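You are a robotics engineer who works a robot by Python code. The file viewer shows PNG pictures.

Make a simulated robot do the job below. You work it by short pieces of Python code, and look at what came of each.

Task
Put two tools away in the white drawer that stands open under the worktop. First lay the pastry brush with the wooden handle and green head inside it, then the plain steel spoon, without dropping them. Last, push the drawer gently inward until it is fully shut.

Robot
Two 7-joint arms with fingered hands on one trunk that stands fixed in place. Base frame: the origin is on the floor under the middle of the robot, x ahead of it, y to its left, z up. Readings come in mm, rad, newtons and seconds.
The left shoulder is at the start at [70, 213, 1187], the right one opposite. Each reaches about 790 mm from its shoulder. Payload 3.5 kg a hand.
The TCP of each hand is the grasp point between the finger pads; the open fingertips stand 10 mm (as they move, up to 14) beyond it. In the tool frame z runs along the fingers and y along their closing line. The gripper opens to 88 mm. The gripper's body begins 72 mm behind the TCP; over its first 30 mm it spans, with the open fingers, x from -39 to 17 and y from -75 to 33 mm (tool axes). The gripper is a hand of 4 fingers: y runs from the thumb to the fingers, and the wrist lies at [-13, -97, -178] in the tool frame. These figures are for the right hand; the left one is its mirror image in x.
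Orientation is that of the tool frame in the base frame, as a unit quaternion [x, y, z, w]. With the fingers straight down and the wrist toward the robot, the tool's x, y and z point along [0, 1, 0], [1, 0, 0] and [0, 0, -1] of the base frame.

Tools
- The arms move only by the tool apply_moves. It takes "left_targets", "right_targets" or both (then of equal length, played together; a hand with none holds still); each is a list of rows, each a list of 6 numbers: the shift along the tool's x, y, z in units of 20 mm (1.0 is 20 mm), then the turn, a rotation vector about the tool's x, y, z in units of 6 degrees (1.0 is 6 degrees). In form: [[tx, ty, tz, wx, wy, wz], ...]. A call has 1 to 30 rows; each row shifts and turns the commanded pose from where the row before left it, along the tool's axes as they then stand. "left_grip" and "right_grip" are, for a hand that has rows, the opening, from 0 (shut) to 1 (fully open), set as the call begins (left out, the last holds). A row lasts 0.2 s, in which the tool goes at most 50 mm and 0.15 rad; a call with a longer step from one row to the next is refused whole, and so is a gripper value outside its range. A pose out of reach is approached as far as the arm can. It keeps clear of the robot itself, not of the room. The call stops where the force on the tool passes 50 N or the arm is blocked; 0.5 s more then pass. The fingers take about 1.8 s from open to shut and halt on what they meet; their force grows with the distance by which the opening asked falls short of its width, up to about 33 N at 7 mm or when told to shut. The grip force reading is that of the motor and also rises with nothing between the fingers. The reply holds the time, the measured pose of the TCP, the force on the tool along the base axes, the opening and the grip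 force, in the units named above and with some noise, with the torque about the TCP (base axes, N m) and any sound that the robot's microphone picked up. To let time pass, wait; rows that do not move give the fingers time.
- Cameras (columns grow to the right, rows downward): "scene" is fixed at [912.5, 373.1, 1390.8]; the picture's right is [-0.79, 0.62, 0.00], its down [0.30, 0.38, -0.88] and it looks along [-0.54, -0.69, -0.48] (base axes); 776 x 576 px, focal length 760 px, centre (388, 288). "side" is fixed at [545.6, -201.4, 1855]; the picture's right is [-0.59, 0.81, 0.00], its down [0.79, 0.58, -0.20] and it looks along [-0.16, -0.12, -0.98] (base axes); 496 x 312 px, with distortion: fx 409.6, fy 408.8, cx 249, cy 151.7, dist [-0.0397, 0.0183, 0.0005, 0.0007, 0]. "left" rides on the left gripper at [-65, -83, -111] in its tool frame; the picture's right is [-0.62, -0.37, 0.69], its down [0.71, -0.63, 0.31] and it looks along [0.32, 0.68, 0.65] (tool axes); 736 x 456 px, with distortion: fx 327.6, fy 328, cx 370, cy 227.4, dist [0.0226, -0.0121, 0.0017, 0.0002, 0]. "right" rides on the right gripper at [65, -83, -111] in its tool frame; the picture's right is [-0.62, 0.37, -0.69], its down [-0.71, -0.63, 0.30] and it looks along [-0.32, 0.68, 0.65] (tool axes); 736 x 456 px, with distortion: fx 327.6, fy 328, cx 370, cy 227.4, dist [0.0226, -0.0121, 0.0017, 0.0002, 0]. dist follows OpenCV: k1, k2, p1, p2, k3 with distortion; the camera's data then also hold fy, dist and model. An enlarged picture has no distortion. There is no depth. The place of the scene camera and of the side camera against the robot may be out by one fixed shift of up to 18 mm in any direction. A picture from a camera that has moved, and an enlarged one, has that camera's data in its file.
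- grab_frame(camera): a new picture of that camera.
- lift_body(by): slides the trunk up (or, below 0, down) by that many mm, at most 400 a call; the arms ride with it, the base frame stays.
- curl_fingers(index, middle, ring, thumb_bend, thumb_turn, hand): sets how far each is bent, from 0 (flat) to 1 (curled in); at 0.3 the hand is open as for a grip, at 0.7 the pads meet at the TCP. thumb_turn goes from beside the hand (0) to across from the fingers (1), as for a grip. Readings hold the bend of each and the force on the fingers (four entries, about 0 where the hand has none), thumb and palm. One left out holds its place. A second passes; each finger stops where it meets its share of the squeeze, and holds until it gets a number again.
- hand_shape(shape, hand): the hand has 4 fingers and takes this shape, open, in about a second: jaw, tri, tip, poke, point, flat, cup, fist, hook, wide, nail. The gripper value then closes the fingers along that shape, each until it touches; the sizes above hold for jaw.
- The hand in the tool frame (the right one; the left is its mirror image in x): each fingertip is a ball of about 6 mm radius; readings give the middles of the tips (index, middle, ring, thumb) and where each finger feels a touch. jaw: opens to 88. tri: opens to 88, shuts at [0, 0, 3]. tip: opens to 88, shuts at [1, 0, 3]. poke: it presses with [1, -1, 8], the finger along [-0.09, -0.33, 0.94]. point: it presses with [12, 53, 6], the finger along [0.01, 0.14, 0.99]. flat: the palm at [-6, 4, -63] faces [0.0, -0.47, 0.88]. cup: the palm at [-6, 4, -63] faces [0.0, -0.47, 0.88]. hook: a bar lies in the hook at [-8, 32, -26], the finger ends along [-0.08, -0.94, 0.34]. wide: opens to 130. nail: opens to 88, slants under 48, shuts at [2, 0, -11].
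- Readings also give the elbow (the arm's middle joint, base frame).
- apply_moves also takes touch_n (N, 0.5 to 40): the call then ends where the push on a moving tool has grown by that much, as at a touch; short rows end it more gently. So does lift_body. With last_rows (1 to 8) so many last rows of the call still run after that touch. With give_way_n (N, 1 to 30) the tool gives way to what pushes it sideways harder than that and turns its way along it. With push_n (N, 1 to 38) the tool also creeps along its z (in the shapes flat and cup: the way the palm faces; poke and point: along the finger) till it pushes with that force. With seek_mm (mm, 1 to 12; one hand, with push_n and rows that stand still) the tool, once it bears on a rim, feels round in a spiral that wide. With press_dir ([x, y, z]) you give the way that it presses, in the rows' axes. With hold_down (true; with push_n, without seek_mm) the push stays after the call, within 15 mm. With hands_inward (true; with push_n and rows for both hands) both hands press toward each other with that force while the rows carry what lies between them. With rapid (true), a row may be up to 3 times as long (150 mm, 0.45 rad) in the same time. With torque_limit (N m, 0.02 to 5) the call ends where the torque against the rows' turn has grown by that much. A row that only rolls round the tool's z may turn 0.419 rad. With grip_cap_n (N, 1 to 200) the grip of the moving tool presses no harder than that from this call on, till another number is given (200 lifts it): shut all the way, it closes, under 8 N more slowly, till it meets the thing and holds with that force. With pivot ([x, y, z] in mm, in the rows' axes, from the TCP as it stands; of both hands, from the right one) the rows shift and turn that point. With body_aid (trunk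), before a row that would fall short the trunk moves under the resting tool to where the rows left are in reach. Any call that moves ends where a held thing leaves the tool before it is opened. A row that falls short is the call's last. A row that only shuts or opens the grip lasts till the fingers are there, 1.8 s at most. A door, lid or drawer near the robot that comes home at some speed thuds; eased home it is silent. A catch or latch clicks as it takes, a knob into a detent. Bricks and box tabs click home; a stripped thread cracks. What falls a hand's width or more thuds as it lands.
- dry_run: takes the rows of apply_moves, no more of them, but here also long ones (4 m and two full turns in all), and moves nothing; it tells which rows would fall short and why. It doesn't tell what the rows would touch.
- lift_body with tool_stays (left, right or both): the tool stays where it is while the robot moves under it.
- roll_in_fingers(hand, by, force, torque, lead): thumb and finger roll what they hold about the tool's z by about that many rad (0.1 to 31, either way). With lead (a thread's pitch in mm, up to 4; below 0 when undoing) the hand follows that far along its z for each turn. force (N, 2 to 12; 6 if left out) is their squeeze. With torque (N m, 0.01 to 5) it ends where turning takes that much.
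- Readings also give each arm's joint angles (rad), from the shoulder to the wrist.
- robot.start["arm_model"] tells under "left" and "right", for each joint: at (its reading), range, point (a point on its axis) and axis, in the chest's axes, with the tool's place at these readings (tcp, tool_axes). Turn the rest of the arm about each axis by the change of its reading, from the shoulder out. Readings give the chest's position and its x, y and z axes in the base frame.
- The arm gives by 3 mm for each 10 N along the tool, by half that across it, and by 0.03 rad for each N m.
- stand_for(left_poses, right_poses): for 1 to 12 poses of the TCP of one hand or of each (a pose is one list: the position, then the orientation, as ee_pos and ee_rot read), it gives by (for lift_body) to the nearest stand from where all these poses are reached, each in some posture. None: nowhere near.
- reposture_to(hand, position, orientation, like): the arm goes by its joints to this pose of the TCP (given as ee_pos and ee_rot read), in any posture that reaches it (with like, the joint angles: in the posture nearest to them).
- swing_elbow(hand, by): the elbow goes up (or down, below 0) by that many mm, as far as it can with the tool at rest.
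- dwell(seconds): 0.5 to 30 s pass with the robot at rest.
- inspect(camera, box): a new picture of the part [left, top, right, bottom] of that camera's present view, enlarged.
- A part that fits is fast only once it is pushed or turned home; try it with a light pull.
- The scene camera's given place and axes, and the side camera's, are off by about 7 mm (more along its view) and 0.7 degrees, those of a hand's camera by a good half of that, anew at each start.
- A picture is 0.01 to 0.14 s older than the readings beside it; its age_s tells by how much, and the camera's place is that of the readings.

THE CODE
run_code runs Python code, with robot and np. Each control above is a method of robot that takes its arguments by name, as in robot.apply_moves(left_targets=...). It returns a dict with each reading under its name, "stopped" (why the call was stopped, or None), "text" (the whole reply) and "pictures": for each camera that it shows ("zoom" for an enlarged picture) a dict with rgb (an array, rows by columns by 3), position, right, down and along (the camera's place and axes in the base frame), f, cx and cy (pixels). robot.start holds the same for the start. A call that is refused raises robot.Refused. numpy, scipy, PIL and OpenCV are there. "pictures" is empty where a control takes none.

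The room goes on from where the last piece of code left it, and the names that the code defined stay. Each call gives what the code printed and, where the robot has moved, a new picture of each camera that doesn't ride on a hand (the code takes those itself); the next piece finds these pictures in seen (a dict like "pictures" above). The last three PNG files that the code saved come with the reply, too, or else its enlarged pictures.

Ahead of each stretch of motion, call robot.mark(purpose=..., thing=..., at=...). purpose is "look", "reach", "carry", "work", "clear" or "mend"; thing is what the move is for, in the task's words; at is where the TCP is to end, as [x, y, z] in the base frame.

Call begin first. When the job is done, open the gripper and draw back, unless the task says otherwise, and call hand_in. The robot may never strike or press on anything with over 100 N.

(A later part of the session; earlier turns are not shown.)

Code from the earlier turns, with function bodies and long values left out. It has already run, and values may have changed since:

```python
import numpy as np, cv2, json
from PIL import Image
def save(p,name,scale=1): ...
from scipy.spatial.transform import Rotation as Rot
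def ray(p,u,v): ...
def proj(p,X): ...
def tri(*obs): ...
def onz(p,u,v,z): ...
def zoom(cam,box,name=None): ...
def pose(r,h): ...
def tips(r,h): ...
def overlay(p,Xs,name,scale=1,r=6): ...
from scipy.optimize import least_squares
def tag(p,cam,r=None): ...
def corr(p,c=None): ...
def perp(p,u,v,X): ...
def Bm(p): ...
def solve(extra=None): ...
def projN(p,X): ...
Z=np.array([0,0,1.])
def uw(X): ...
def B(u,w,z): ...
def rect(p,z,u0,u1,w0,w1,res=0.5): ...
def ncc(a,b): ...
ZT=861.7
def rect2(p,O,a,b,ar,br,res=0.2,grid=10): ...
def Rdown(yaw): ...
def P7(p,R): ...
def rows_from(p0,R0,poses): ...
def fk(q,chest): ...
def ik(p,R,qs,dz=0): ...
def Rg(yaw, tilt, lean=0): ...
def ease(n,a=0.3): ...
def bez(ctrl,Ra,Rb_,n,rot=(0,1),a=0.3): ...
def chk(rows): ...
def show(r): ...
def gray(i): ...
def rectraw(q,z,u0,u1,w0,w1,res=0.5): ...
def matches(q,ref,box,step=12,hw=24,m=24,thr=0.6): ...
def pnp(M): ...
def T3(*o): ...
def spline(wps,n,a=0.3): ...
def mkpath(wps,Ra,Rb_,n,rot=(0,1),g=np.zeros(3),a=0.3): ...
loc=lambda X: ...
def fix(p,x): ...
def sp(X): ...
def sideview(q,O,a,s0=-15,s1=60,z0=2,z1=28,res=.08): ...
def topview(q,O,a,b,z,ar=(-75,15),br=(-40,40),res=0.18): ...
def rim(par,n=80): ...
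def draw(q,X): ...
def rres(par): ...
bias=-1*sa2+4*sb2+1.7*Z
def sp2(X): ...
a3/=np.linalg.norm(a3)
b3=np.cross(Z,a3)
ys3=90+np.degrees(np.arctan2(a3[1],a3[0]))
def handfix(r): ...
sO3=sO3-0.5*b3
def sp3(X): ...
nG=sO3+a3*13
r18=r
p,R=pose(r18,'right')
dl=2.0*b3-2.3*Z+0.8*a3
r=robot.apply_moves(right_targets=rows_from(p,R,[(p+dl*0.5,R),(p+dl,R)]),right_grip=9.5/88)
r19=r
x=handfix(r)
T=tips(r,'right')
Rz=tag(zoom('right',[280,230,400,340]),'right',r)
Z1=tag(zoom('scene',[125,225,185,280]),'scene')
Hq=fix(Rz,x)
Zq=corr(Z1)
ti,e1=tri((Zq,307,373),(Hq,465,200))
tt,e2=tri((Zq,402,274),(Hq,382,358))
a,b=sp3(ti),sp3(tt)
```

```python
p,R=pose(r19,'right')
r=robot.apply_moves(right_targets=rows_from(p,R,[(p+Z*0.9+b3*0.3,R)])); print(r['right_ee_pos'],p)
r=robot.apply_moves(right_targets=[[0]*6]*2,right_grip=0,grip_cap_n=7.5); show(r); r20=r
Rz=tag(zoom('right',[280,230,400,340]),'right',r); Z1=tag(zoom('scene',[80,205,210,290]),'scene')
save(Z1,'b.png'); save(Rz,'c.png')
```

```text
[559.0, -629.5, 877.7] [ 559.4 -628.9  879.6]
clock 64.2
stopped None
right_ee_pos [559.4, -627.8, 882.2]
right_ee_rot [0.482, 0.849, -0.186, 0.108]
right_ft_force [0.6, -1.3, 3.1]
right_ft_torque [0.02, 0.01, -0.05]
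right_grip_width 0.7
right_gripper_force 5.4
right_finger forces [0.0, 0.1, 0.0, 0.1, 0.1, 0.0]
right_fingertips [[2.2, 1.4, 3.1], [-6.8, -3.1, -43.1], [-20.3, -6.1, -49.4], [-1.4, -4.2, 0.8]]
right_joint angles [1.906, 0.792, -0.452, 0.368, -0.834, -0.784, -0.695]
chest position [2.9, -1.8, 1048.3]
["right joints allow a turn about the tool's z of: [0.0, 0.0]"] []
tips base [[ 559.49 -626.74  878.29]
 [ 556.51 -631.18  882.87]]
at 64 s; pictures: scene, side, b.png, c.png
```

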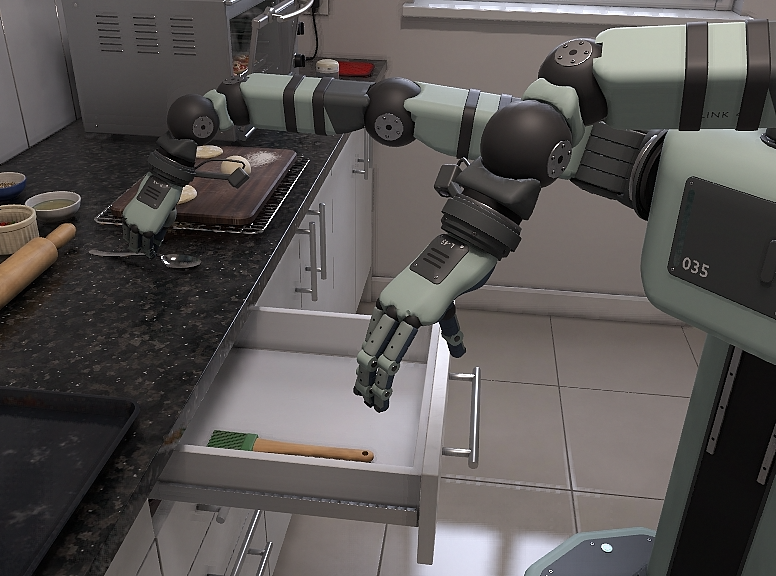

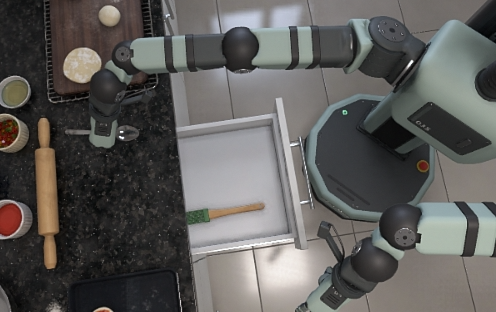

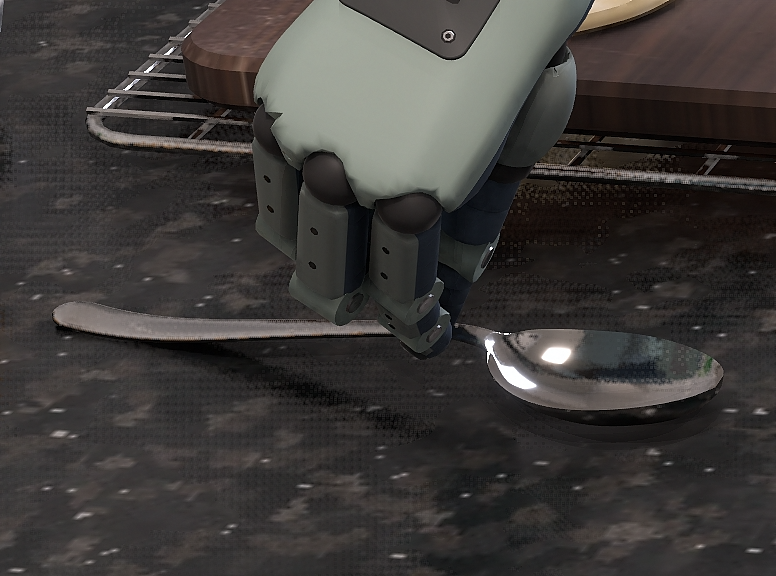

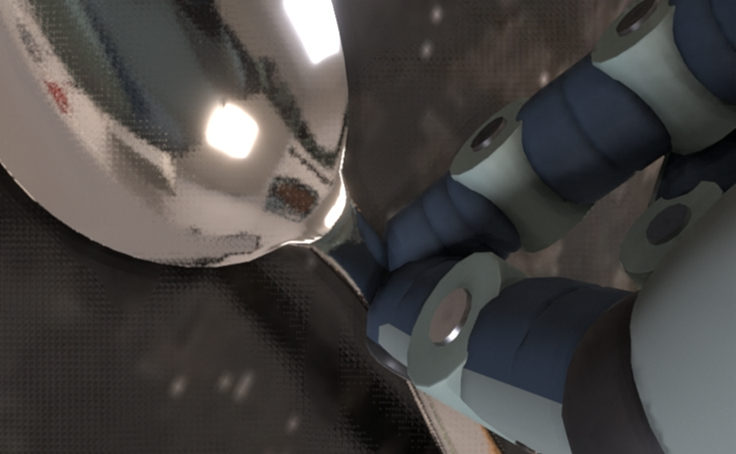

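```python
print(r20['text'].split('right_ee_pos')[1])
for i in range(3):
    r=robot.dwell(seconds=0.5); print(r['clock'],r['right_ee_pos'],r['right_ft_force'],r.get('right_mean force'),r['chest position'],r['right_joint angles'],r['right_finger forces'],r['right_fingertips'][0],r['right_fingertips'][3])
r21=r
Rz=tag(zoom('right',[280,230,400,340]),'right',r); Z1=tag(zoom('scene',[125,225,185,280]),'scene')
save(Z1,'b.png'); save(Rz,'c.png')
```

```text
: [559.4, -627.8, 882.2]
right_ee_rot: [0.482, 0.849, -0.186, 0.108]
right_ft_force: [0.6, -1.3, 3.1]
right_mean force: [0.33, -0.21, 1.46]
right_ft_torque: [0.02, 0.01, -0.05]
right_grip_width: 0.7
right_gripper_force: 5.4
right_shape: tip
right_bend: [0.71, 0.96, 0.98, 0.72, 1.0]
right_finger forces: [0.0, 0.1, 0.0, 0.1, 0.1, 0.0]
right_fingertips: [[2.2, 1.4, 3.1], [-6.8, -3.1, -43.1], [-20.3, -6.1, -49.4], [-1.4, -4.2, 0.8]]
right_joint angles: [1.906, 0.792, -0.452, 0.368, -0.834, -0.784, -0.695]
right_elbow: [266.8, -431.7, 1087.2]
right joints allow a turn about the tool's z of: [0.0, 0.0]
trunk travel left (down, up): [-609.0, 231.0]
chest position: [2.9, -1.8, 1048.3]
chest axes: [[1.0, 0.0, -0.0028], [0.0, 1.0, 0.0018], [0.0028, -0.0018, 1.0]]
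64.7 [559.6, -627.3, 882.3] [-0.5, 0.6, 4.3] [0.24, -0.1, 4.28] [2.9, -1.6, 1048.3] [1.908, 0.792, -0.45, 0.368, -0.834, -0.785, -0.695] [0.0, 0.1, 0.1, 0.0, 6.3, 0.0] [2.2, 1.4, 3.1] [-2.1, -3.8, 2.0]
65.2 [560.2, -627.3, 881.9] [0.2, 1.0, 4.6] [-0.11, 0.48, 4.56] [2.9, -1.6, 1048.3] [1.908, 0.792, -0.45, 0.368, -0.834, -0.785, -0.695] [0.0, 0.0, 0.0, 0.0, 0.1, 0.1] [0.9, 0.2, 3.3] [-2.4, -5.0, 3.2]
65.7 [560.3, -627.3, 882.0] [-0.2, 0.3, 4.7] [0.25, 0.39, 3.87] [2.9, -1.6, 1048.3] [1.908, 0.792, -0.45, 0.368, -0.834, -0.785, -0.695] [0.1, 0.0, 0.1, 0.1, 0.1, 0.1] [2.2, -1.2, 1.7] [-3.1, -5.6, 3.6]
at 66 s; pictures: scene, side, b.png, c.png
```

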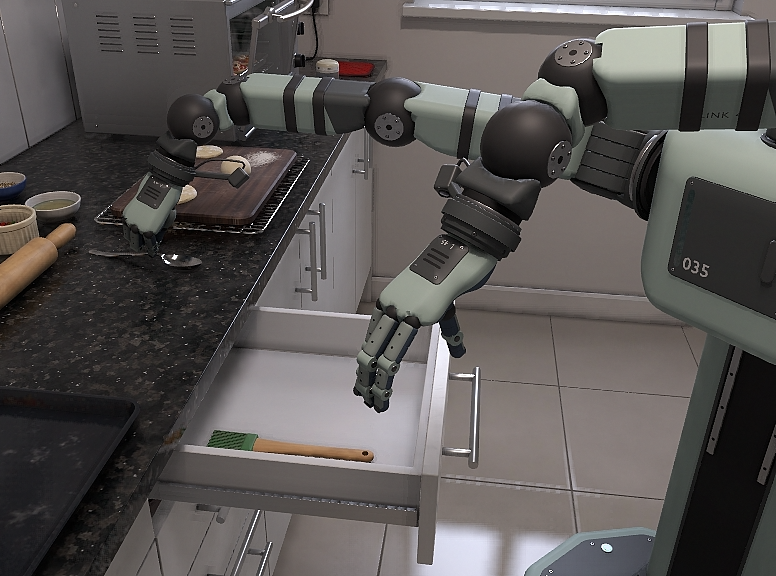

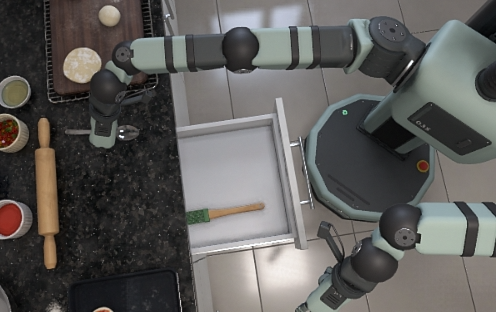

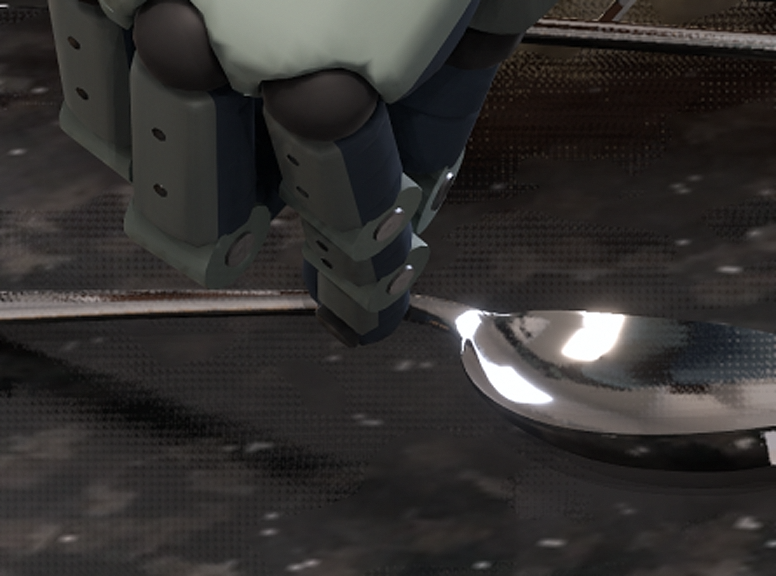

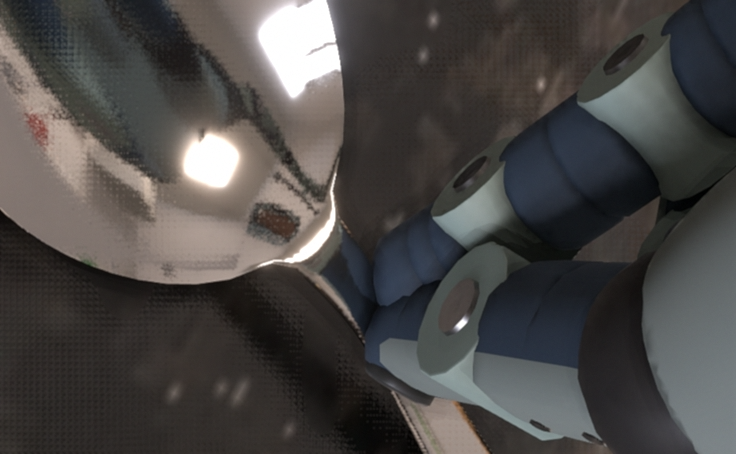

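```python
p,R=pose(r21,'right')
bowl3=sO3-33*a3; bowl3[2]=ZT
def RG(yaw,tilt,lean):
    # lean about the spoon's axis, tilt in the vertical plane, yaw kept so that the closing line is square to the axis
    R_=Rg(yaw,tilt,lean); y=R_[:,1]; dy=np.radians(yaw)-np.arctan2(y[1],y[0])
    return Rot.from_rotvec(Z*dy).as_matrix()@R_
for t in (6,9,12,15):
    Rt=RG(ys3,t,30); q,e,js=ik(bowl3+b3*12+Z*16-bias,Rt,np.array(r21['right_joint angles']),-140); 
    print(t,round(e,1),q,'index->middle',np.array([a3,b3,Z])@Rt@[-14.3,0,0])
```

```text
6 3.2 [ 1.76  0.65 -0.03  0.2  -0.01 -1.38 -1.3 ] index->middle [14.2   0.86  1.49]
9 0.0 [ 1.85  0.67 -0.21  0.33 -0.42 -1.25 -0.97] index->middle [14.07  1.27  2.24]
12 0.0 [ 1.9   0.66 -0.41  0.41 -0.68 -1.1  -0.77] index->middle [13.89  1.67  2.97]
15 0.0 [ 1.93  0.61 -0.63  0.48 -0.86 -0.92 -0.64] index->middle [13.66  2.04  3.7 ]
at 66 s; pictures: none, as the robot has not moved
```

```python
Rs_g=RG(ys3,12,30)
top=bowl3+b3*13+Z*50-bias
path=bez([p,p+Z*30,top],R,Rs_g,7,rot=(0.25,1.0))
rows=rows_from(p,R,path); chk(rows); print(top)
d_=robot.dry_run(right_targets=rows+rows_from(*path[-1],[(top-Z*38,Rs_g)]))['text']; print(d_); assert 'every row' in d_
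robot.mark(purpose='mend',thing='steel spoon',at=[round(float(v)) for v in top-Z*34])
r=robot.apply_moves(right_targets=rows,right_grip=20/88); show(r)
r=robot.hand_shape(shape='tri',hand='right'); show(r); r22=r
x=handfix(r)
Rw=tag(zoom('right',[200,150,400,330]),'right',r); Z1=tag(zoom('scene',[80,205,220,295]),'scene'); S1=tag(zoom('side',[60,105,150,165]),'side')
Hq=fix(Rw,x); Zq=corr(Z1); Sq=corr(S1)
save(Z1,'a.png'); save(Rw,'b.png'); save(S1,'c.png',1.5)
```

```text
rows 7 max mm 12.5 max rad 0.089
[ 544.09 -584.67  910.  ]
every row is in reach
right fingertips at the last pose, as now bent (base frame): [[542.0, -586.0, 868.0], [559.0, -572.0, 911.0], [568.0, -581.0, 920.0], [542.0, -592.0, 870.0]]
clock 67.4
stopped None
right_ee_pos [543.5, -586.1, 907.4]
right_ee_rot [0.427, 0.861, -0.274, -0.019]
right_ft_force [-0.3, 0.5, -1.0]
right_ft_torque [0.01, 0.01, 0.01]
right_grip_width 21.6
right_gripper_force 0.1
right_finger forces [0.0, 0.0, 0.0, 0.0, 0.1, 0.0]
right_fingertips [[0.3, 15.9, 2.9], [-6.9, -3.3, -39.8], [-21.3, -5.5, -46.5], [-0.5, -16.9, 2.0]]
right_joint angles [1.965, 0.663, -0.403, 0.384, -0.696, -1.189, -0.763]
chest position [3.7, -1.3, 1047.0]
["right joints allow a turn about the tool's z of: [0.0, 0.0]"] []
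tips base [[ 554.07 -579.49  897.11]
 [ 531.02 -595.58  914.06]]
clock 68.3
stopped None
right_ee_pos [543.6, -586.2, 907.4]
right_ee_rot [0.427, 0.862, -0.273, -0.019]
right_ft_force [1.2, 0.1, -0.3]
right_ft_torque [0.01, -0.01, 0.03]
right_grip_width 81.3
right_gripper_force 0.1
right_finger forces [0.0, 0.1, 0.0, 0.0, 0.1, 0.0]
right_fingertips [[6.2, 49.0, 2.9], [-7.5, 46.1, 4.5], [-21.3, -5.5, -46.5], [-1.0, -48.9, 1.8]]
right_joint angles [1.965, 0.663, -0.401, 0.382, -0.696, -1.189, -0.763]
chest position [3.7, -1.4, 1047.0]
[] []
tips base [[ 574.45 -559.06  879.84]
 [ 508.28 -611.55  929.87]]
pnp [ 3.57  0.54 -0.13 -0.26 -0.11 -0.08] 0.04 86
at 68 s; pictures: scene, side, a.png, b.png, c.png
```

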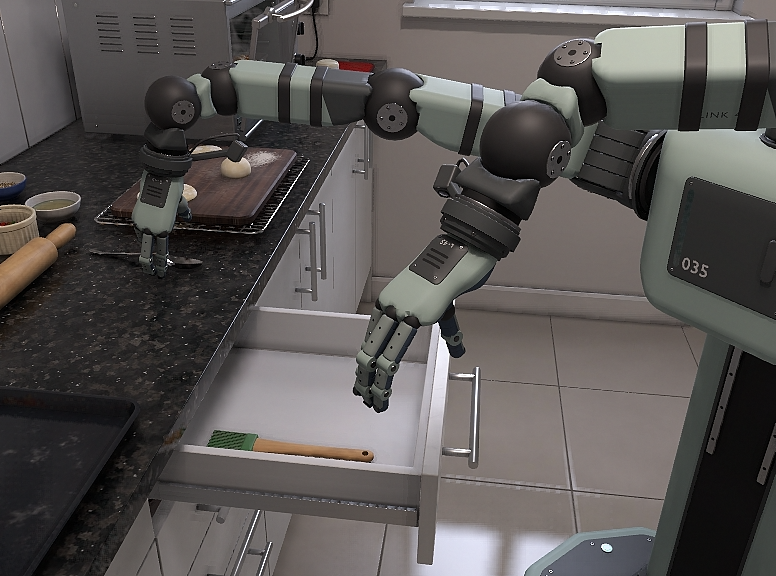

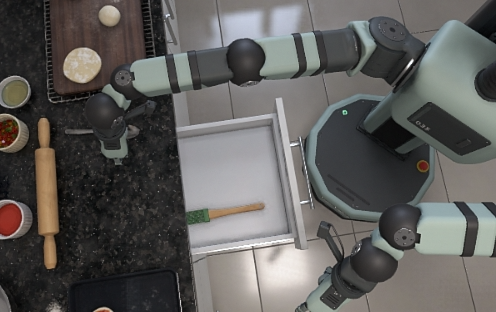

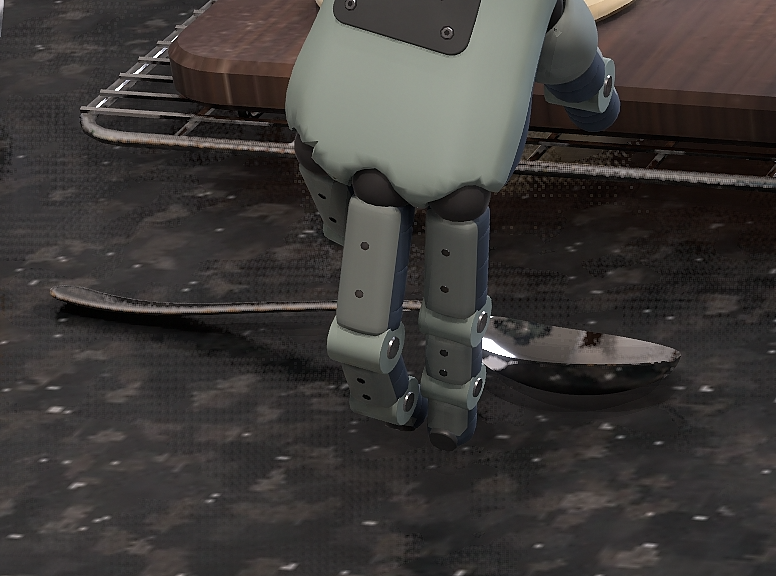

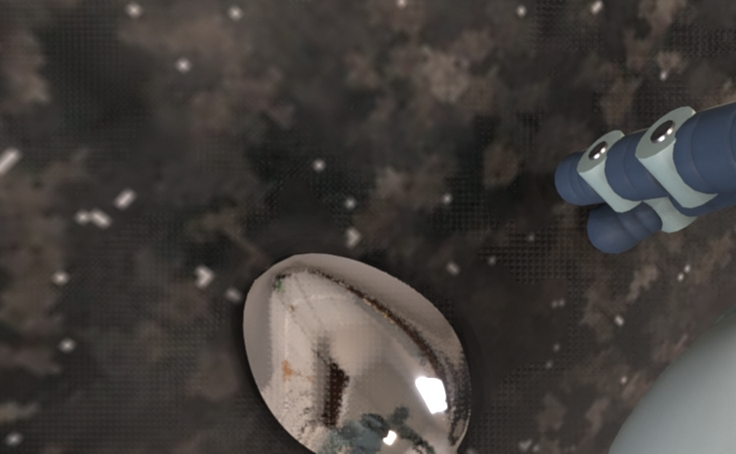

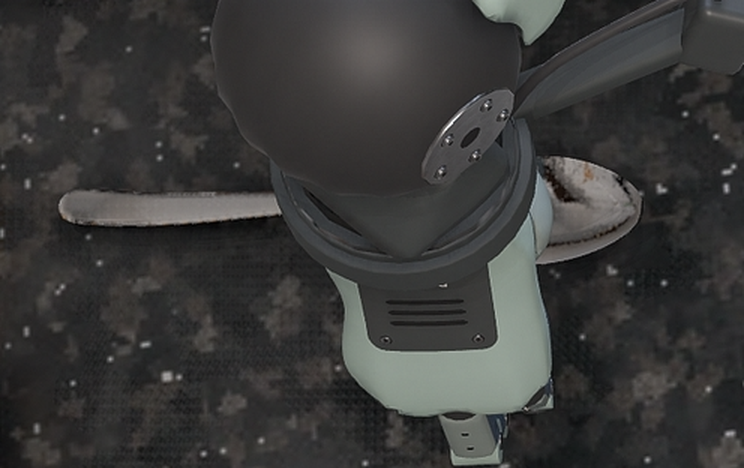

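```python
Rw2=tag(zoom('right',[240,230,380,350]),'right',r22); save(Rw2,'a.png')
o1=np.array([(495,317),(550,324),(600,333),(650,343),(679,352),(670,361),(620,365),(570,365),(520,361),(487,354)])
o2=np.array([(550,155),(590,163),(620,178),(641,198),(638,220),(610,243),(575,257),(542,264)])/1.5
o3=np.array([(300,254),(270,270),(247,295),(243,330),(255,380),(275,425),(350,258),(400,282),(440,320),(462,360),(470,400),(465,435)])
def rim(par,n=80):
    s0,y0,z0,roll,yaw,a_,b_=par; t=np.linspace(0,2*np.pi,n); L=np.c_[a_*np.cos(t),b_*np.sin(t),0*t]
    L=Rot.from_euler('xz',[-roll,yaw],degrees=True).apply(L)+[s0,y0,z0]
    o=sO3.copy();o[2]=ZT
    return o+L[:,:1]*a3+L[:,1:2]*b3+L[:,2:]*Z
Hw=Hq
s=least_squares(lambda v:np.r_[rres(list(v)+[30.6,19.6]),(v[4]-3)*0.1],[-33,-8,13,-20,3.],diff_step=1e-3); par=list(s.x)+[30.6,19.6]; print(s.x,np.abs(s.fun).mean())
Image.fromarray(draw(Hq,rim(par))).save('b.png'); Image.fromarray(draw(Zq,rim(par))).save('c.png')
print(sp3(tri((Zq,51,291),(Sq,59/1.5,208/1.5))[0]),sp3(tri((Zq,681,354),(Sq,643/1.5,206/1.5))[0]))
```

```text
[-31.28  -8.91  12.42 -14.7    0.69] 0.5937380214704482
[126.65  -2.14   3.61] [-63.81 -11.24  14.51]
at 68 s; pictures: a.png, b.png, c.png
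```

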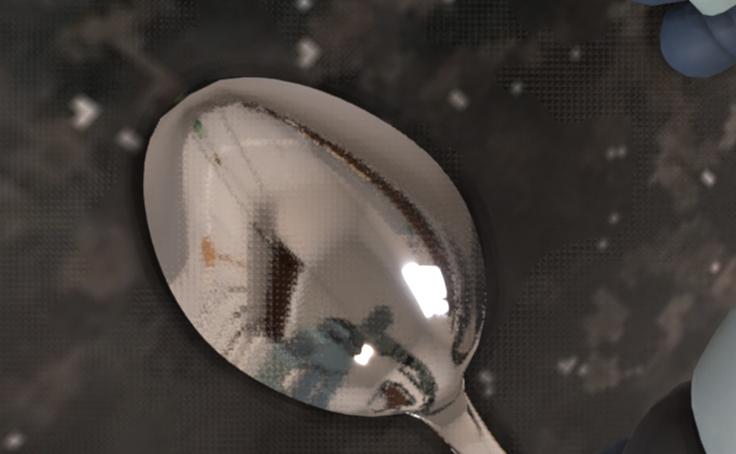

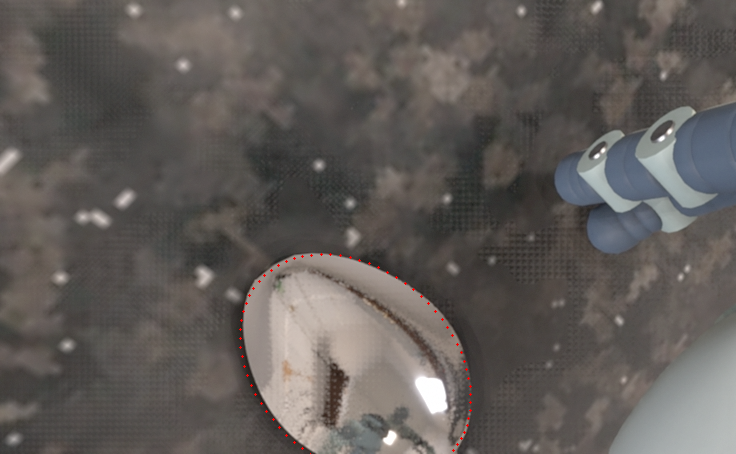

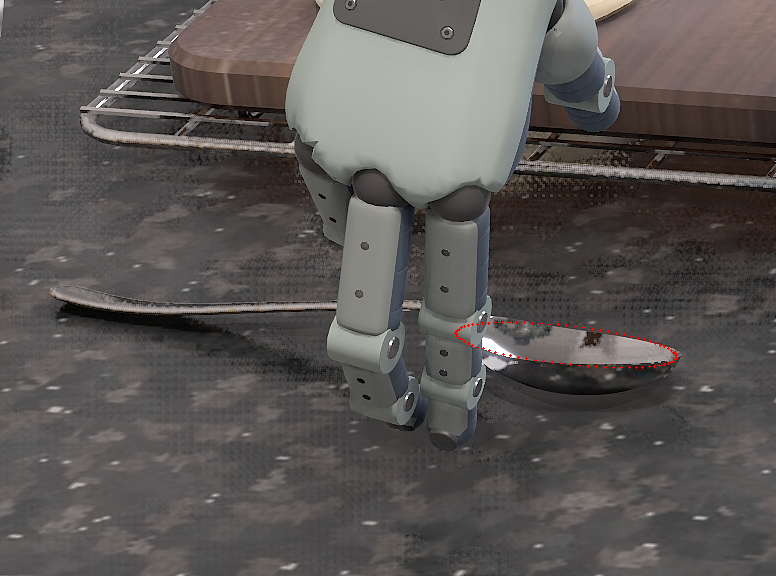

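```python
p,R=pose(r22,'right')
bias2=3*b3+1.0*Z
o3_=sO3.copy(); o3_[2]=ZT
def IX(y,h): return o3_-36*a3+y*b3+h*Z-bias2-R@np.array([7,14,3.5])
print('now',sp3(p+R@np.array([7,14,3.5])+bias2))
h0=sp3(p+R@np.array([7,14,3.5])+bias2); s0_=h0[0]+36
seq=[(h0[1]+(21-h0[1])*f,h0[2]+(hh-h0[2])*1) for f,hh in ((.15,h0[2]-.5),(.4,h0[2]-1.5),(.7,h0[2]-3),(.9,h0[2]-5),(1,h0[2]-8),(1,h0[2]-11.5),(1,h0[2]-15.5))]
seq+=[(20.5,17),(19.5,13),(17.5,10),(14.5,8.4),(11.5,8),(8.8,8),(7,8),(6.3,8)]
path=[(IX(y,h)+a3*s0_*max(0,1-(i+1)/4),R) for i,(y,h) in enumerate(seq)]
print(np.round(seq,1).tolist())
rows=rows_from(p,R,path); chk(rows)
d_=robot.dry_run(right_targets=rows)['text']; print(d_); assert 'every row' in d_
robot.mark(purpose='mend',thing='steel spoon',at=[round(float(v)) for v in path[-1][0]])
r=robot.apply_moves(right_targets=rows,right_grip=16/88); show(r); r23=r; print(path[-1][0])
T=tips(r,'right'); print([sp3(t+bias2) for t in T])
x=handfix(r)
Rw=tag(zoom('right',[260,210,410,350]),'right',r); Z1=tag(zoom('scene',[130,220,220,290]),'scene')
Hq=fix(Rw,x); Zq=corr(Z1)
save(Z1,'a.png'); save(Rw,'b.png')
```

```text
now [-37.19  20.46  35.51]
[[20.5, 35.0], [20.7, 34.0], [20.8, 32.5], [20.9, 30.5], [21.0, 27.5], [21.0, 24.0], [21.0, 20.0], [20.5, 17.0], [19.5, 13.0], [17.5, 10.0], [14.5, 8.4], [11.5, 8.0], [8.8, 8.0], [7.0, 8.0], [6.3, 8.0]]
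rows 15 max mm 4.1 max rad 0.0
every row is in reach
right fingertips at the last pose, as now bent (base frame): [[564.0, -568.0, 853.0], [572.0, -578.0, 855.0], [554.0, -593.0, 926.0], [496.0, -620.0, 903.0]]
clock 73.0
stopped None
right_ee_pos [532.6, -595.0, 880.4]
right_ee_rot [0.427, 0.862, -0.273, -0.019]
right_ft_force [-0.1, 1.0, -0.4]
right_ft_torque [0.02, -0.02, 0.03]
right_grip_width 16.4
right_gripper_force 0.1
right_finger forces [0.1, 0.0, 0.1, 0.0, 0.0, 0.0]
right_fingertips [[6.9, 14.5, 3.7], [-7.5, 14.2, 2.7], [-21.3, -5.5, -46.5], [0.3, -14.7, 1.7]]
right_joint angles [1.939, 0.677, -0.483, 0.431, -0.773, -1.077, -0.721]
chest position [3.6, -1.5, 1046.9]
["right joints allow a turn about the tool's z of: [0.0, 0.0]"] []
tips base [[ 537.76 -584.48  868.81]
 [ 521.29 -602.7   886.05]]
[ 532.42 -594.96  879.89]
[array([-35.73,   6.79,   8.11]), array([-21.96,   8.74,  11.99]), array([-19.89,  16.4 ,  66.18]), array([-29.53, -16.98,  25.35])]
pnp [ 4.39  1.29  0.81  0.02 -0.09 -0.03] 0.08 24
at 73 s; pictures: scene, side, a.png, b.png
```

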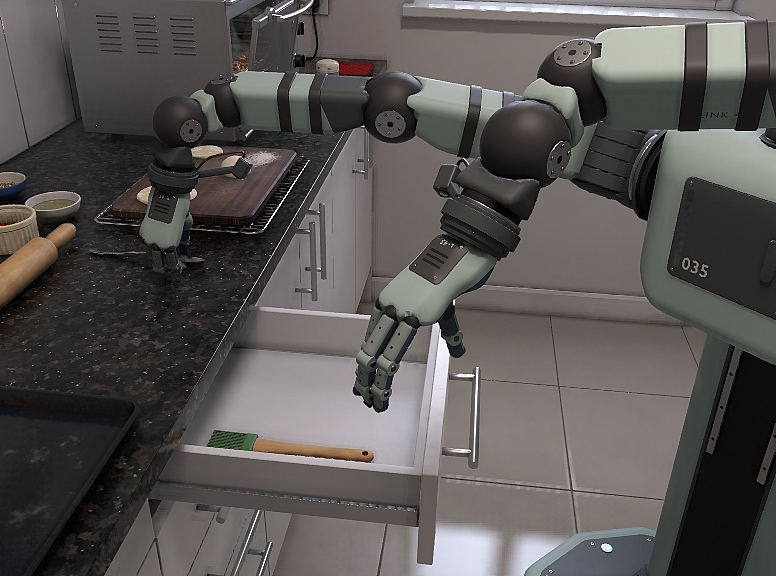

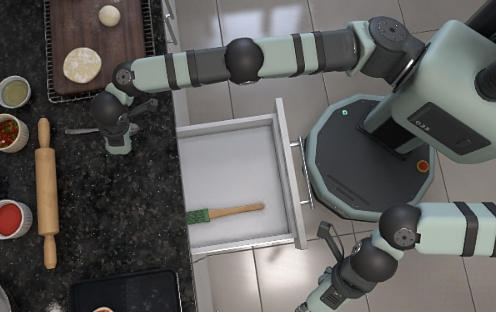

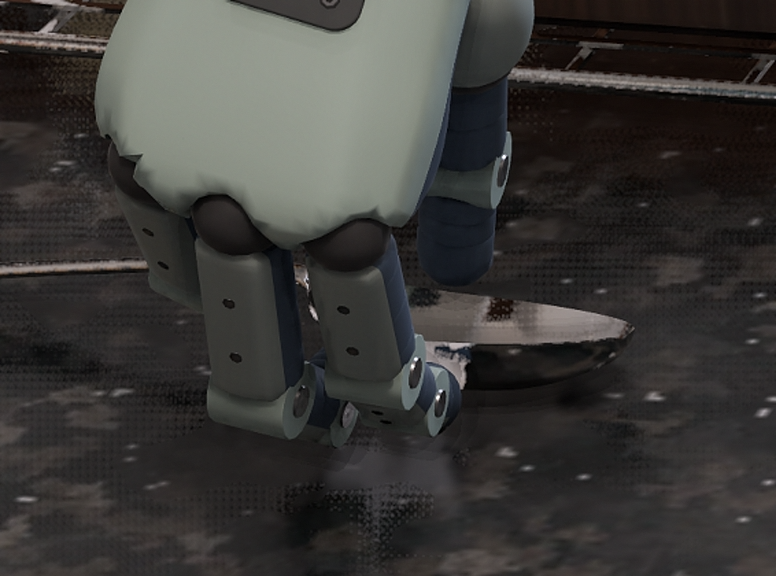

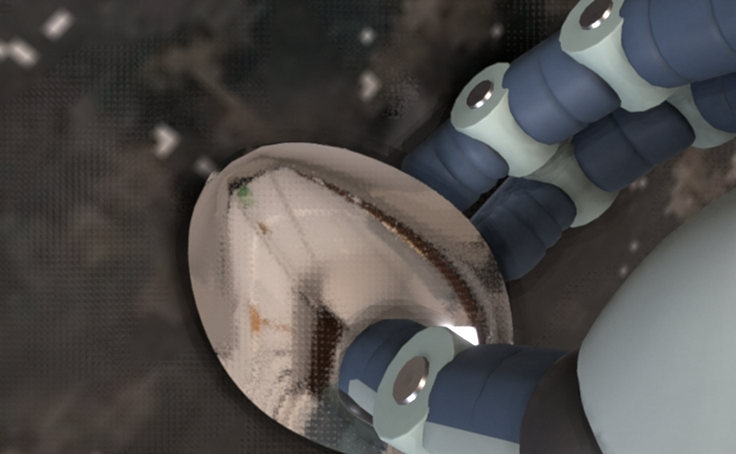

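```python
o1=np.array([(440,290),(500,297),(560,306),(610,318),(633,328),(620,338),(560,344),(500,344),(450,342)])
o2=np.zeros((0,2))
o3=np.array([(290,143),(240,158),(205,190),(189,240),(195,300),(215,355),(250,405),(300,440),(350,150),(400,171),(450,205),(490,250),(510,310)])
Hw=Hq
s=least_squares(lambda v:np.r_[rres(list(v)+[30.6,19.6]),(v[4]-3)*0.1],[-31,-12,13,-15,3.],diff_step=1e-3); par=list(s.x)+[30.6,19.6]; print(s.x,np.abs(s.fun).mean())
ti,e=tri((Zq,428,395),(Hq,443,180)); tt,e2=tri((Zq,456,252),(Hq,388,368)); print(sp3(ti),e,sp3(tt),e2)
Image.fromarray(draw(Hq,rim(par))).save('b.png'); Image.fromarray(draw(Zq,rim(par))).save('c.png')
```

```text
[-30.94 -14.82  12.65 -16.16   3.28] 0.3367636927948982
[-36.45   6.64   8.36] [0.3, 0.3] [-29.37 -17.48  23.51] [0.3, 0.3]
at 73 s; pictures: b.png, c.png
```

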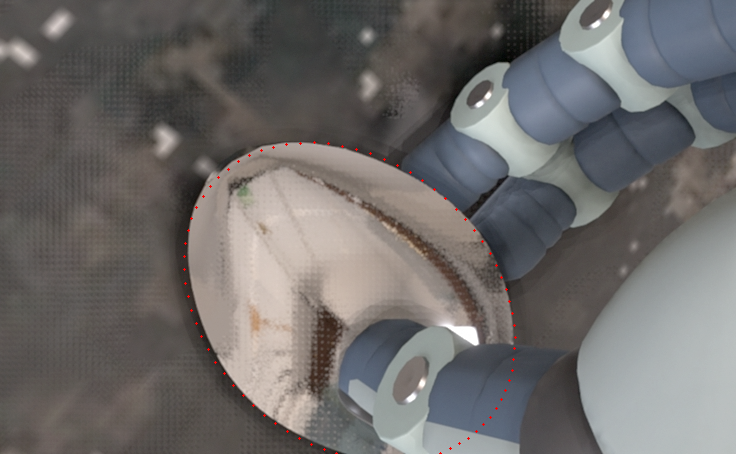

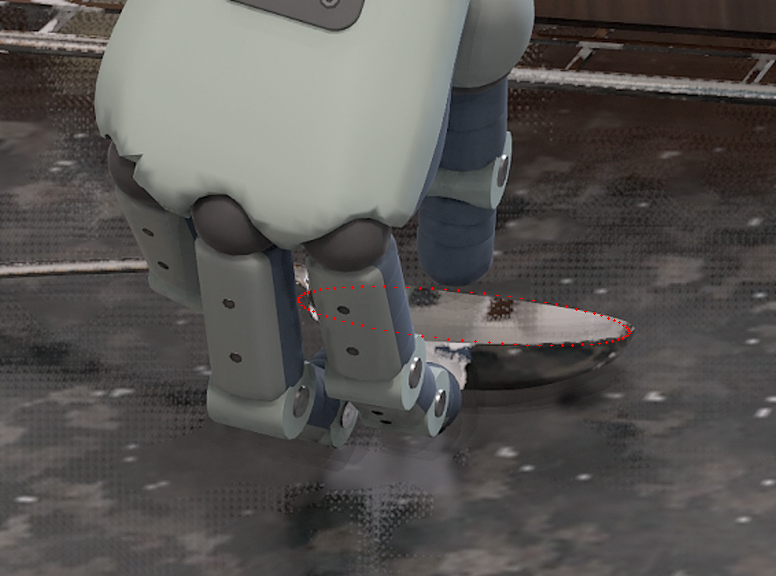

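```python
p,R=pose(r23,'right')
path=[(p-Z*d,R) for d in np.cumsum([0.5,1,1,1,1,1,1,1])]
r=robot.apply_moves(right_targets=rows_from(p,R,path),right_grip=8/88,touch_n=2.0); show(r); r24=r
T=tips(r,'right'); print([sp3(t+bias2) for t in T])
Rw=tag(zoom('right',[260,210,410,350]),'right',r); Z1=tag(zoom('scene',[130,220,220,290]),'scene')
save(Z1,'a.png'); save(Rw,'b.png')
```

```text
clock 76.0
stopped stopped in row 8 (right hand): the force on the tool changed by as much as was asked; the commanded pose now lies on the row's line, as far along as the tool got
right_ee_pos [534.1, -594.8, 875.6]
right_ee_rot [0.427, 0.862, -0.273, -0.019]
right_ft_force [0.7, -0.7, 1.4]
right_ft_torque [0.0, 0.01, 0.0]
right_grip_width 9.4
right_gripper_force 0.0
right_finger forces [1.8, 0.1, 0.0, 0.0, 0.0, 0.0]
right_fingertips [[7.3, 9.5, 2.5], [-7.4, 9.6, 3.6], [-21.3, -5.5, -46.5], [0.3, -10.8, 2.2]]
right_joint angles [1.93, 0.675, -0.485, 0.435, -0.771, -1.063, -0.721]
chest position [3.5, -1.3, 1047.0]
["right joints allow a turn about the tool's z of: [2.618, 0.0]", "stopped in row 8 (right hand): the force on the tool changed by as much as was asked; the commanded pose now lies on the row's line, as far along as the tool got"] ['right_touch: [[11.0, 9.1, 9.0], -, -, -]']
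tips base [[ 535.7  -585.87  867.39]
 [ 525.49 -600.83  878.93]]
[array([-35.7 ,   4.3 ,   6.69]), array([-21.15,   5.65,   8.65]), array([-19.23,  17.77,  61.38]), array([-28.79, -12.44,  18.23])]
at 76 s; pictures: scene, side, a.png, b.png
```

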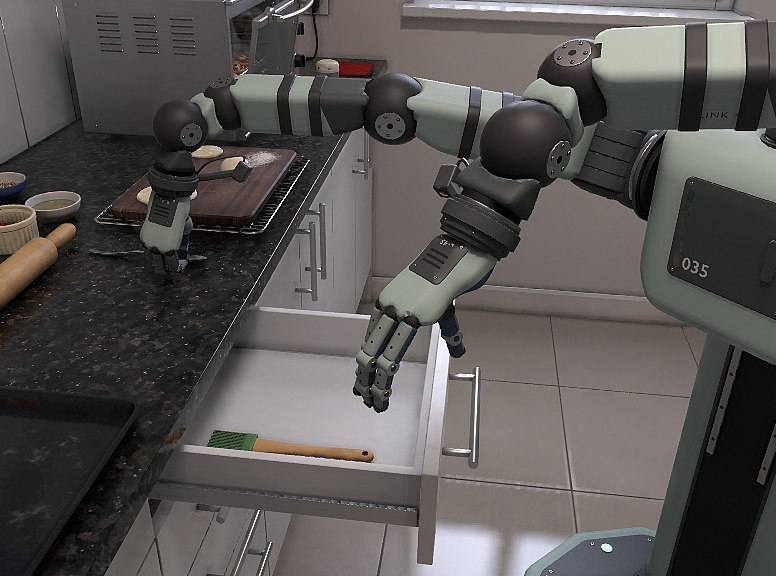

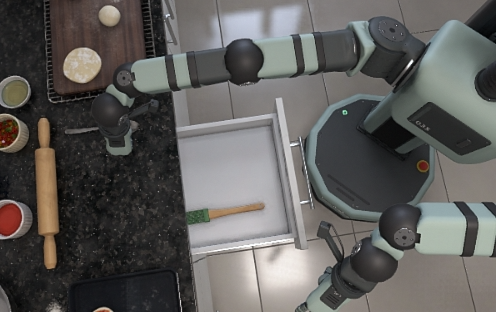

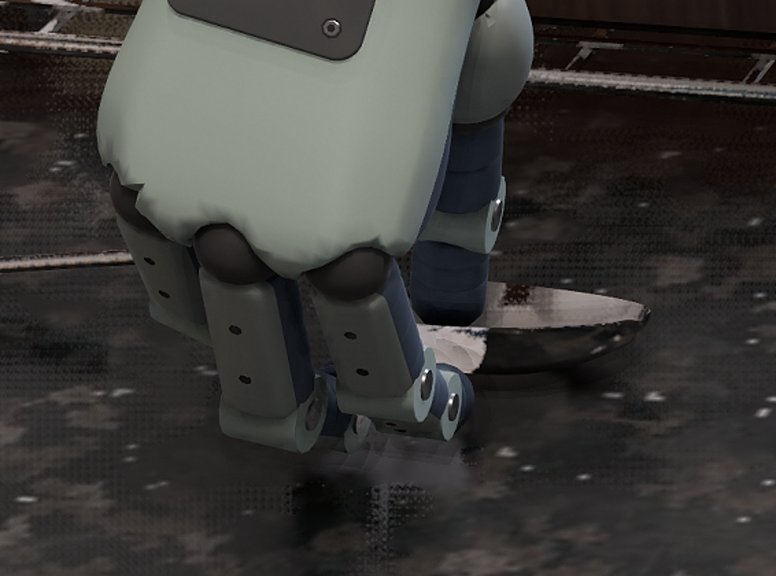

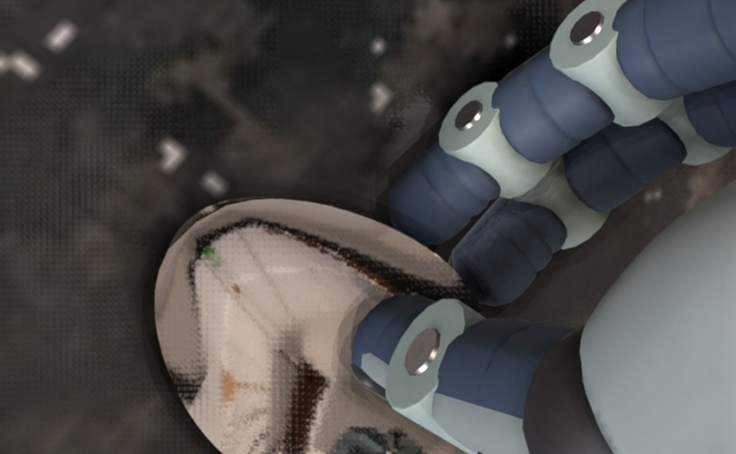

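```python
x=handfix(r24); Hq=fix(Rw,x); Zq=corr(Z1); Hw=Hq
o1=np.array([(492,282),(550,287),(600,295),(635,304),(650,312),(630,322),(580,327),(520,328),(460,326)])
o3=np.array([(270,199),(220,205),(178,235),(157,280),(157,330),(175,390),(210,440),(330,207),(380,224),(430,252),(465,285)])
s=least_squares(lambda v:np.r_[rres(list(v)+[30.6,19.6]),(v[4]-3)*0.1],[-31,-20,13,-15,3.],diff_step=1e-3); par=list(s.x)+[30.6,19.6]; print(s.x,np.abs(s.fun).mean())
ti,e=tri((Zq,441,395),(Hq,432,203)); tt,e2=tri((Zq,449,297),(Hq,402,343)); print(sp3(ti),e,sp3(tt),e2)
rho=np.radians(-par[3]); print('rim',par[1]+19.6*np.cos(rho),par[2]+19.6*np.sin(rho))
Image.fromarray(draw(Hq,rim(par))).save('b.png')
```

```text
pnp [ 3.11 -4.98 -0.04  1.9  -0.2   0.67] 0.08 22
[-30.47 -20.36  12.69 -16.87   7.07] 0.5581616199248292
[-37.33   3.53   6.74] [0.2, 0.2] [-30.22 -12.88  16.76] [0.5, 0.5]
rim -1.5994050828557818 18.380257455425888
at 76 s; pictures: b.png
```

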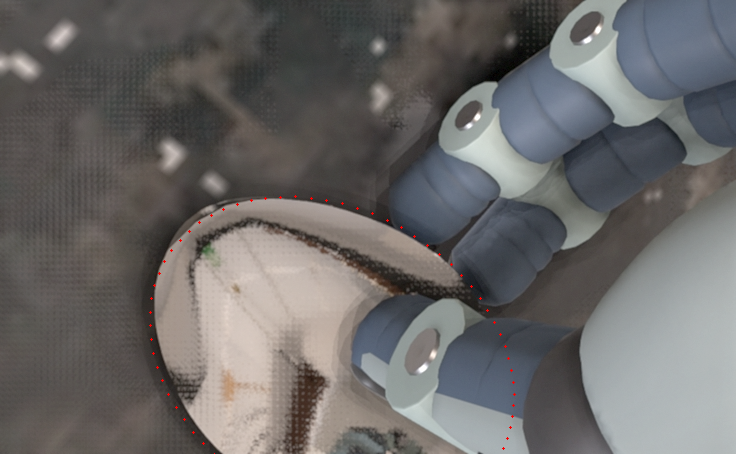

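```python
r=robot.apply_moves(right_targets=[[0]*6]*2,right_grip=0,grip_cap_n=7.8); show(r); r25=r
T=tips(r,'right'); print([sp3(t+bias2) for t in T], r.get('right_mean force'))
Rw=tag(zoom('right',[260,210,410,350]),'right',r); Z1=tag(zoom('scene',[80,205,220,295]),'scene')
save(Z1,'a.png'); save(Rw,'b.png')
```

```text
clock 77.1
stopped None
right_ee_pos [533.9, -595.1, 875.2]
right_ee_rot [0.427, 0.862, -0.273, -0.019]
right_ft_force [-0.1, 0.3, 0.4]
right_ft_torque [0.01, -0.01, 0.02]
right_grip_width 0.2
right_gripper_force 7.2
right_finger forces [3.0, 3.0, 0.0, 0.0, 6.0, 0.0]
right_fingertips [[7.4, 4.0, 2.5], [-7.6, 4.5, 3.2], [-21.3, -5.3, -47.4], [-0.7, -5.1, 1.9]]
right_joint angles [1.93, 0.675, -0.487, 0.436, -0.775, -1.061, -0.719]
chest position [3.7, -1.6, 1046.9]
["right joints allow a turn about the tool's z of: [2.618, 0.0]"] ['right_touch: [[7.2, -0.1, 3.5], [-7.4, 0.9, 3.1], -, [0.0, -1.2, 2.4]]']
tips base [[ 531.44 -588.77  869.64]
 [ 530.14 -598.97  876.21]]
[array([-35.61,  -0.85,   8.94]), array([-20.87,   1.08,  11.11]), array([-19.31,  18.04,  61.65]), array([-27.8 ,  -7.53,  15.51])] [0.08, -0.1, 0.31]
at 77 s; pictures: scene, side, a.png, b.png
```

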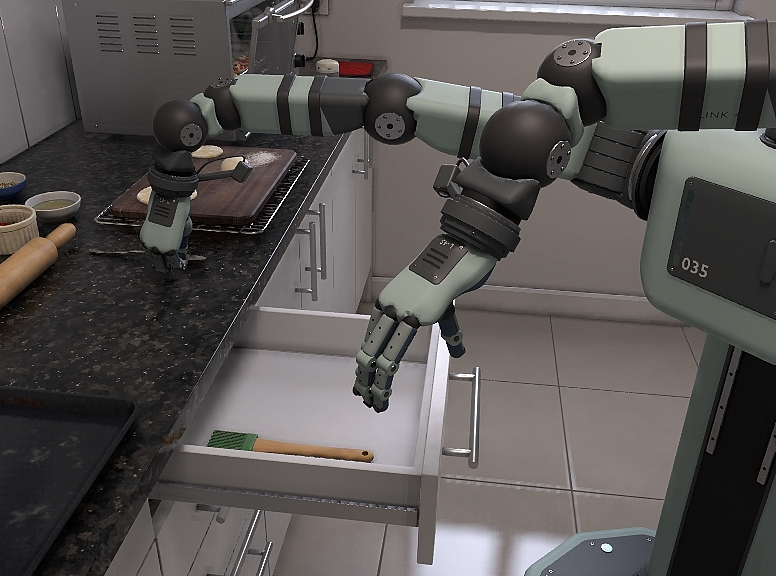

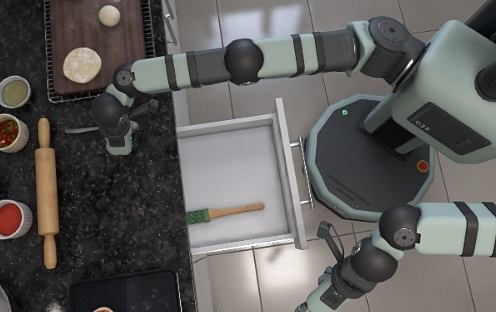

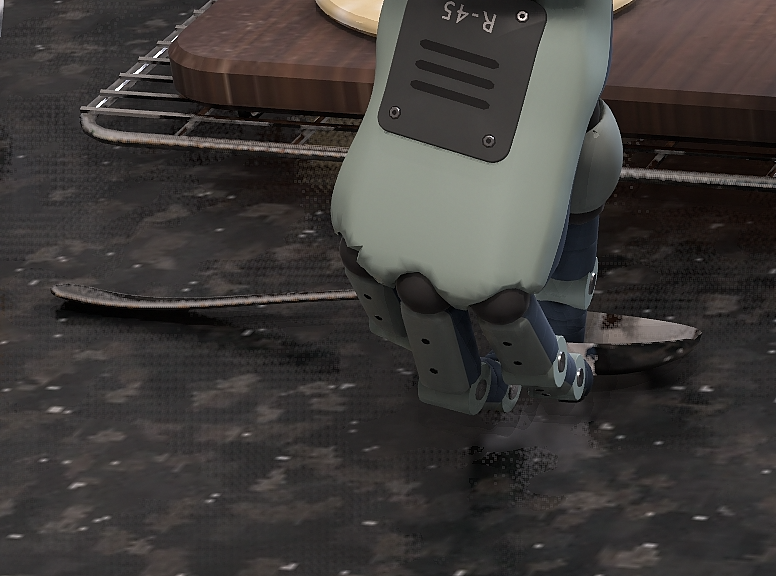

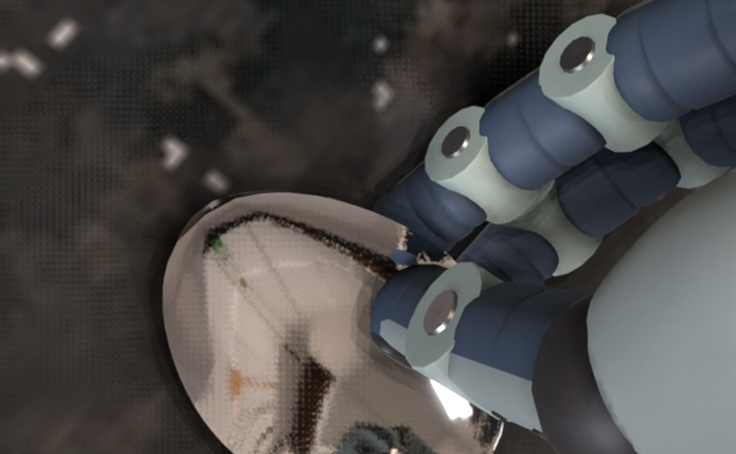

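```python
p,R=pose(r25,'right')
path=[(p+Z*d-a3*d*0.15,R) for d in np.cumsum([3,6,8,8,5])]
robot.mark(purpose='carry',thing='steel spoon',at=[round(float(v)) for v in B(55,530,743)])
r=robot.apply_moves(right_targets=rows_from(p,R,path),right_grip=0,grip_cap_n=10); show(r); r26=r
Rw=tag(zoom('right',[260,210,410,350]),'right',r); Z1=tag(zoom('scene',[80,195,220,295]),'scene'); S1=tag(zoom('side',[55,100,150,165]),'side')
save(Z1,'a.png'); save(Rw,'b.png'); save(S1,'c.png',1.5)
```

```text
clock 78.6
stopped None
right_ee_pos [529.0, -590.7, 903.7]
right_ee_rot [0.427, 0.862, -0.273, -0.019]
right_ft_force [0.3, 1.0, 0.1]
right_ft_torque [0.03, 0.01, -0.03]
right_grip_width 0.2
right_gripper_force 10.0
right_finger forces [4.6, 4.8, 0.1, 0.0, 9.4, 0.0]
right_fingertips [[8.2, 3.4, 3.3], [-8.2, 5.3, 3.2], [-20.6, -4.6, -54.7], [-0.2, -6.1, 1.9]]
right_joint angles [2.014, 0.66, -0.536, 0.466, -0.822, -1.093, -0.682]
chest position [3.7, -1.5, 1046.9]
["right joints allow a turn about the tool's z of: [2.793, 0.0]"] ['right_touch: [[6.6, 0.3, 2.8], [-8.6, 0.6, 3.3], -, [0.2, -0.8, 2.3]]']
tips base [[ 525.39 -584.43  897.6 ]
 [ 524.2  -594.68  905.09]]
at 79 s; pictures: scene, side, a.png, b.png, c.png
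```

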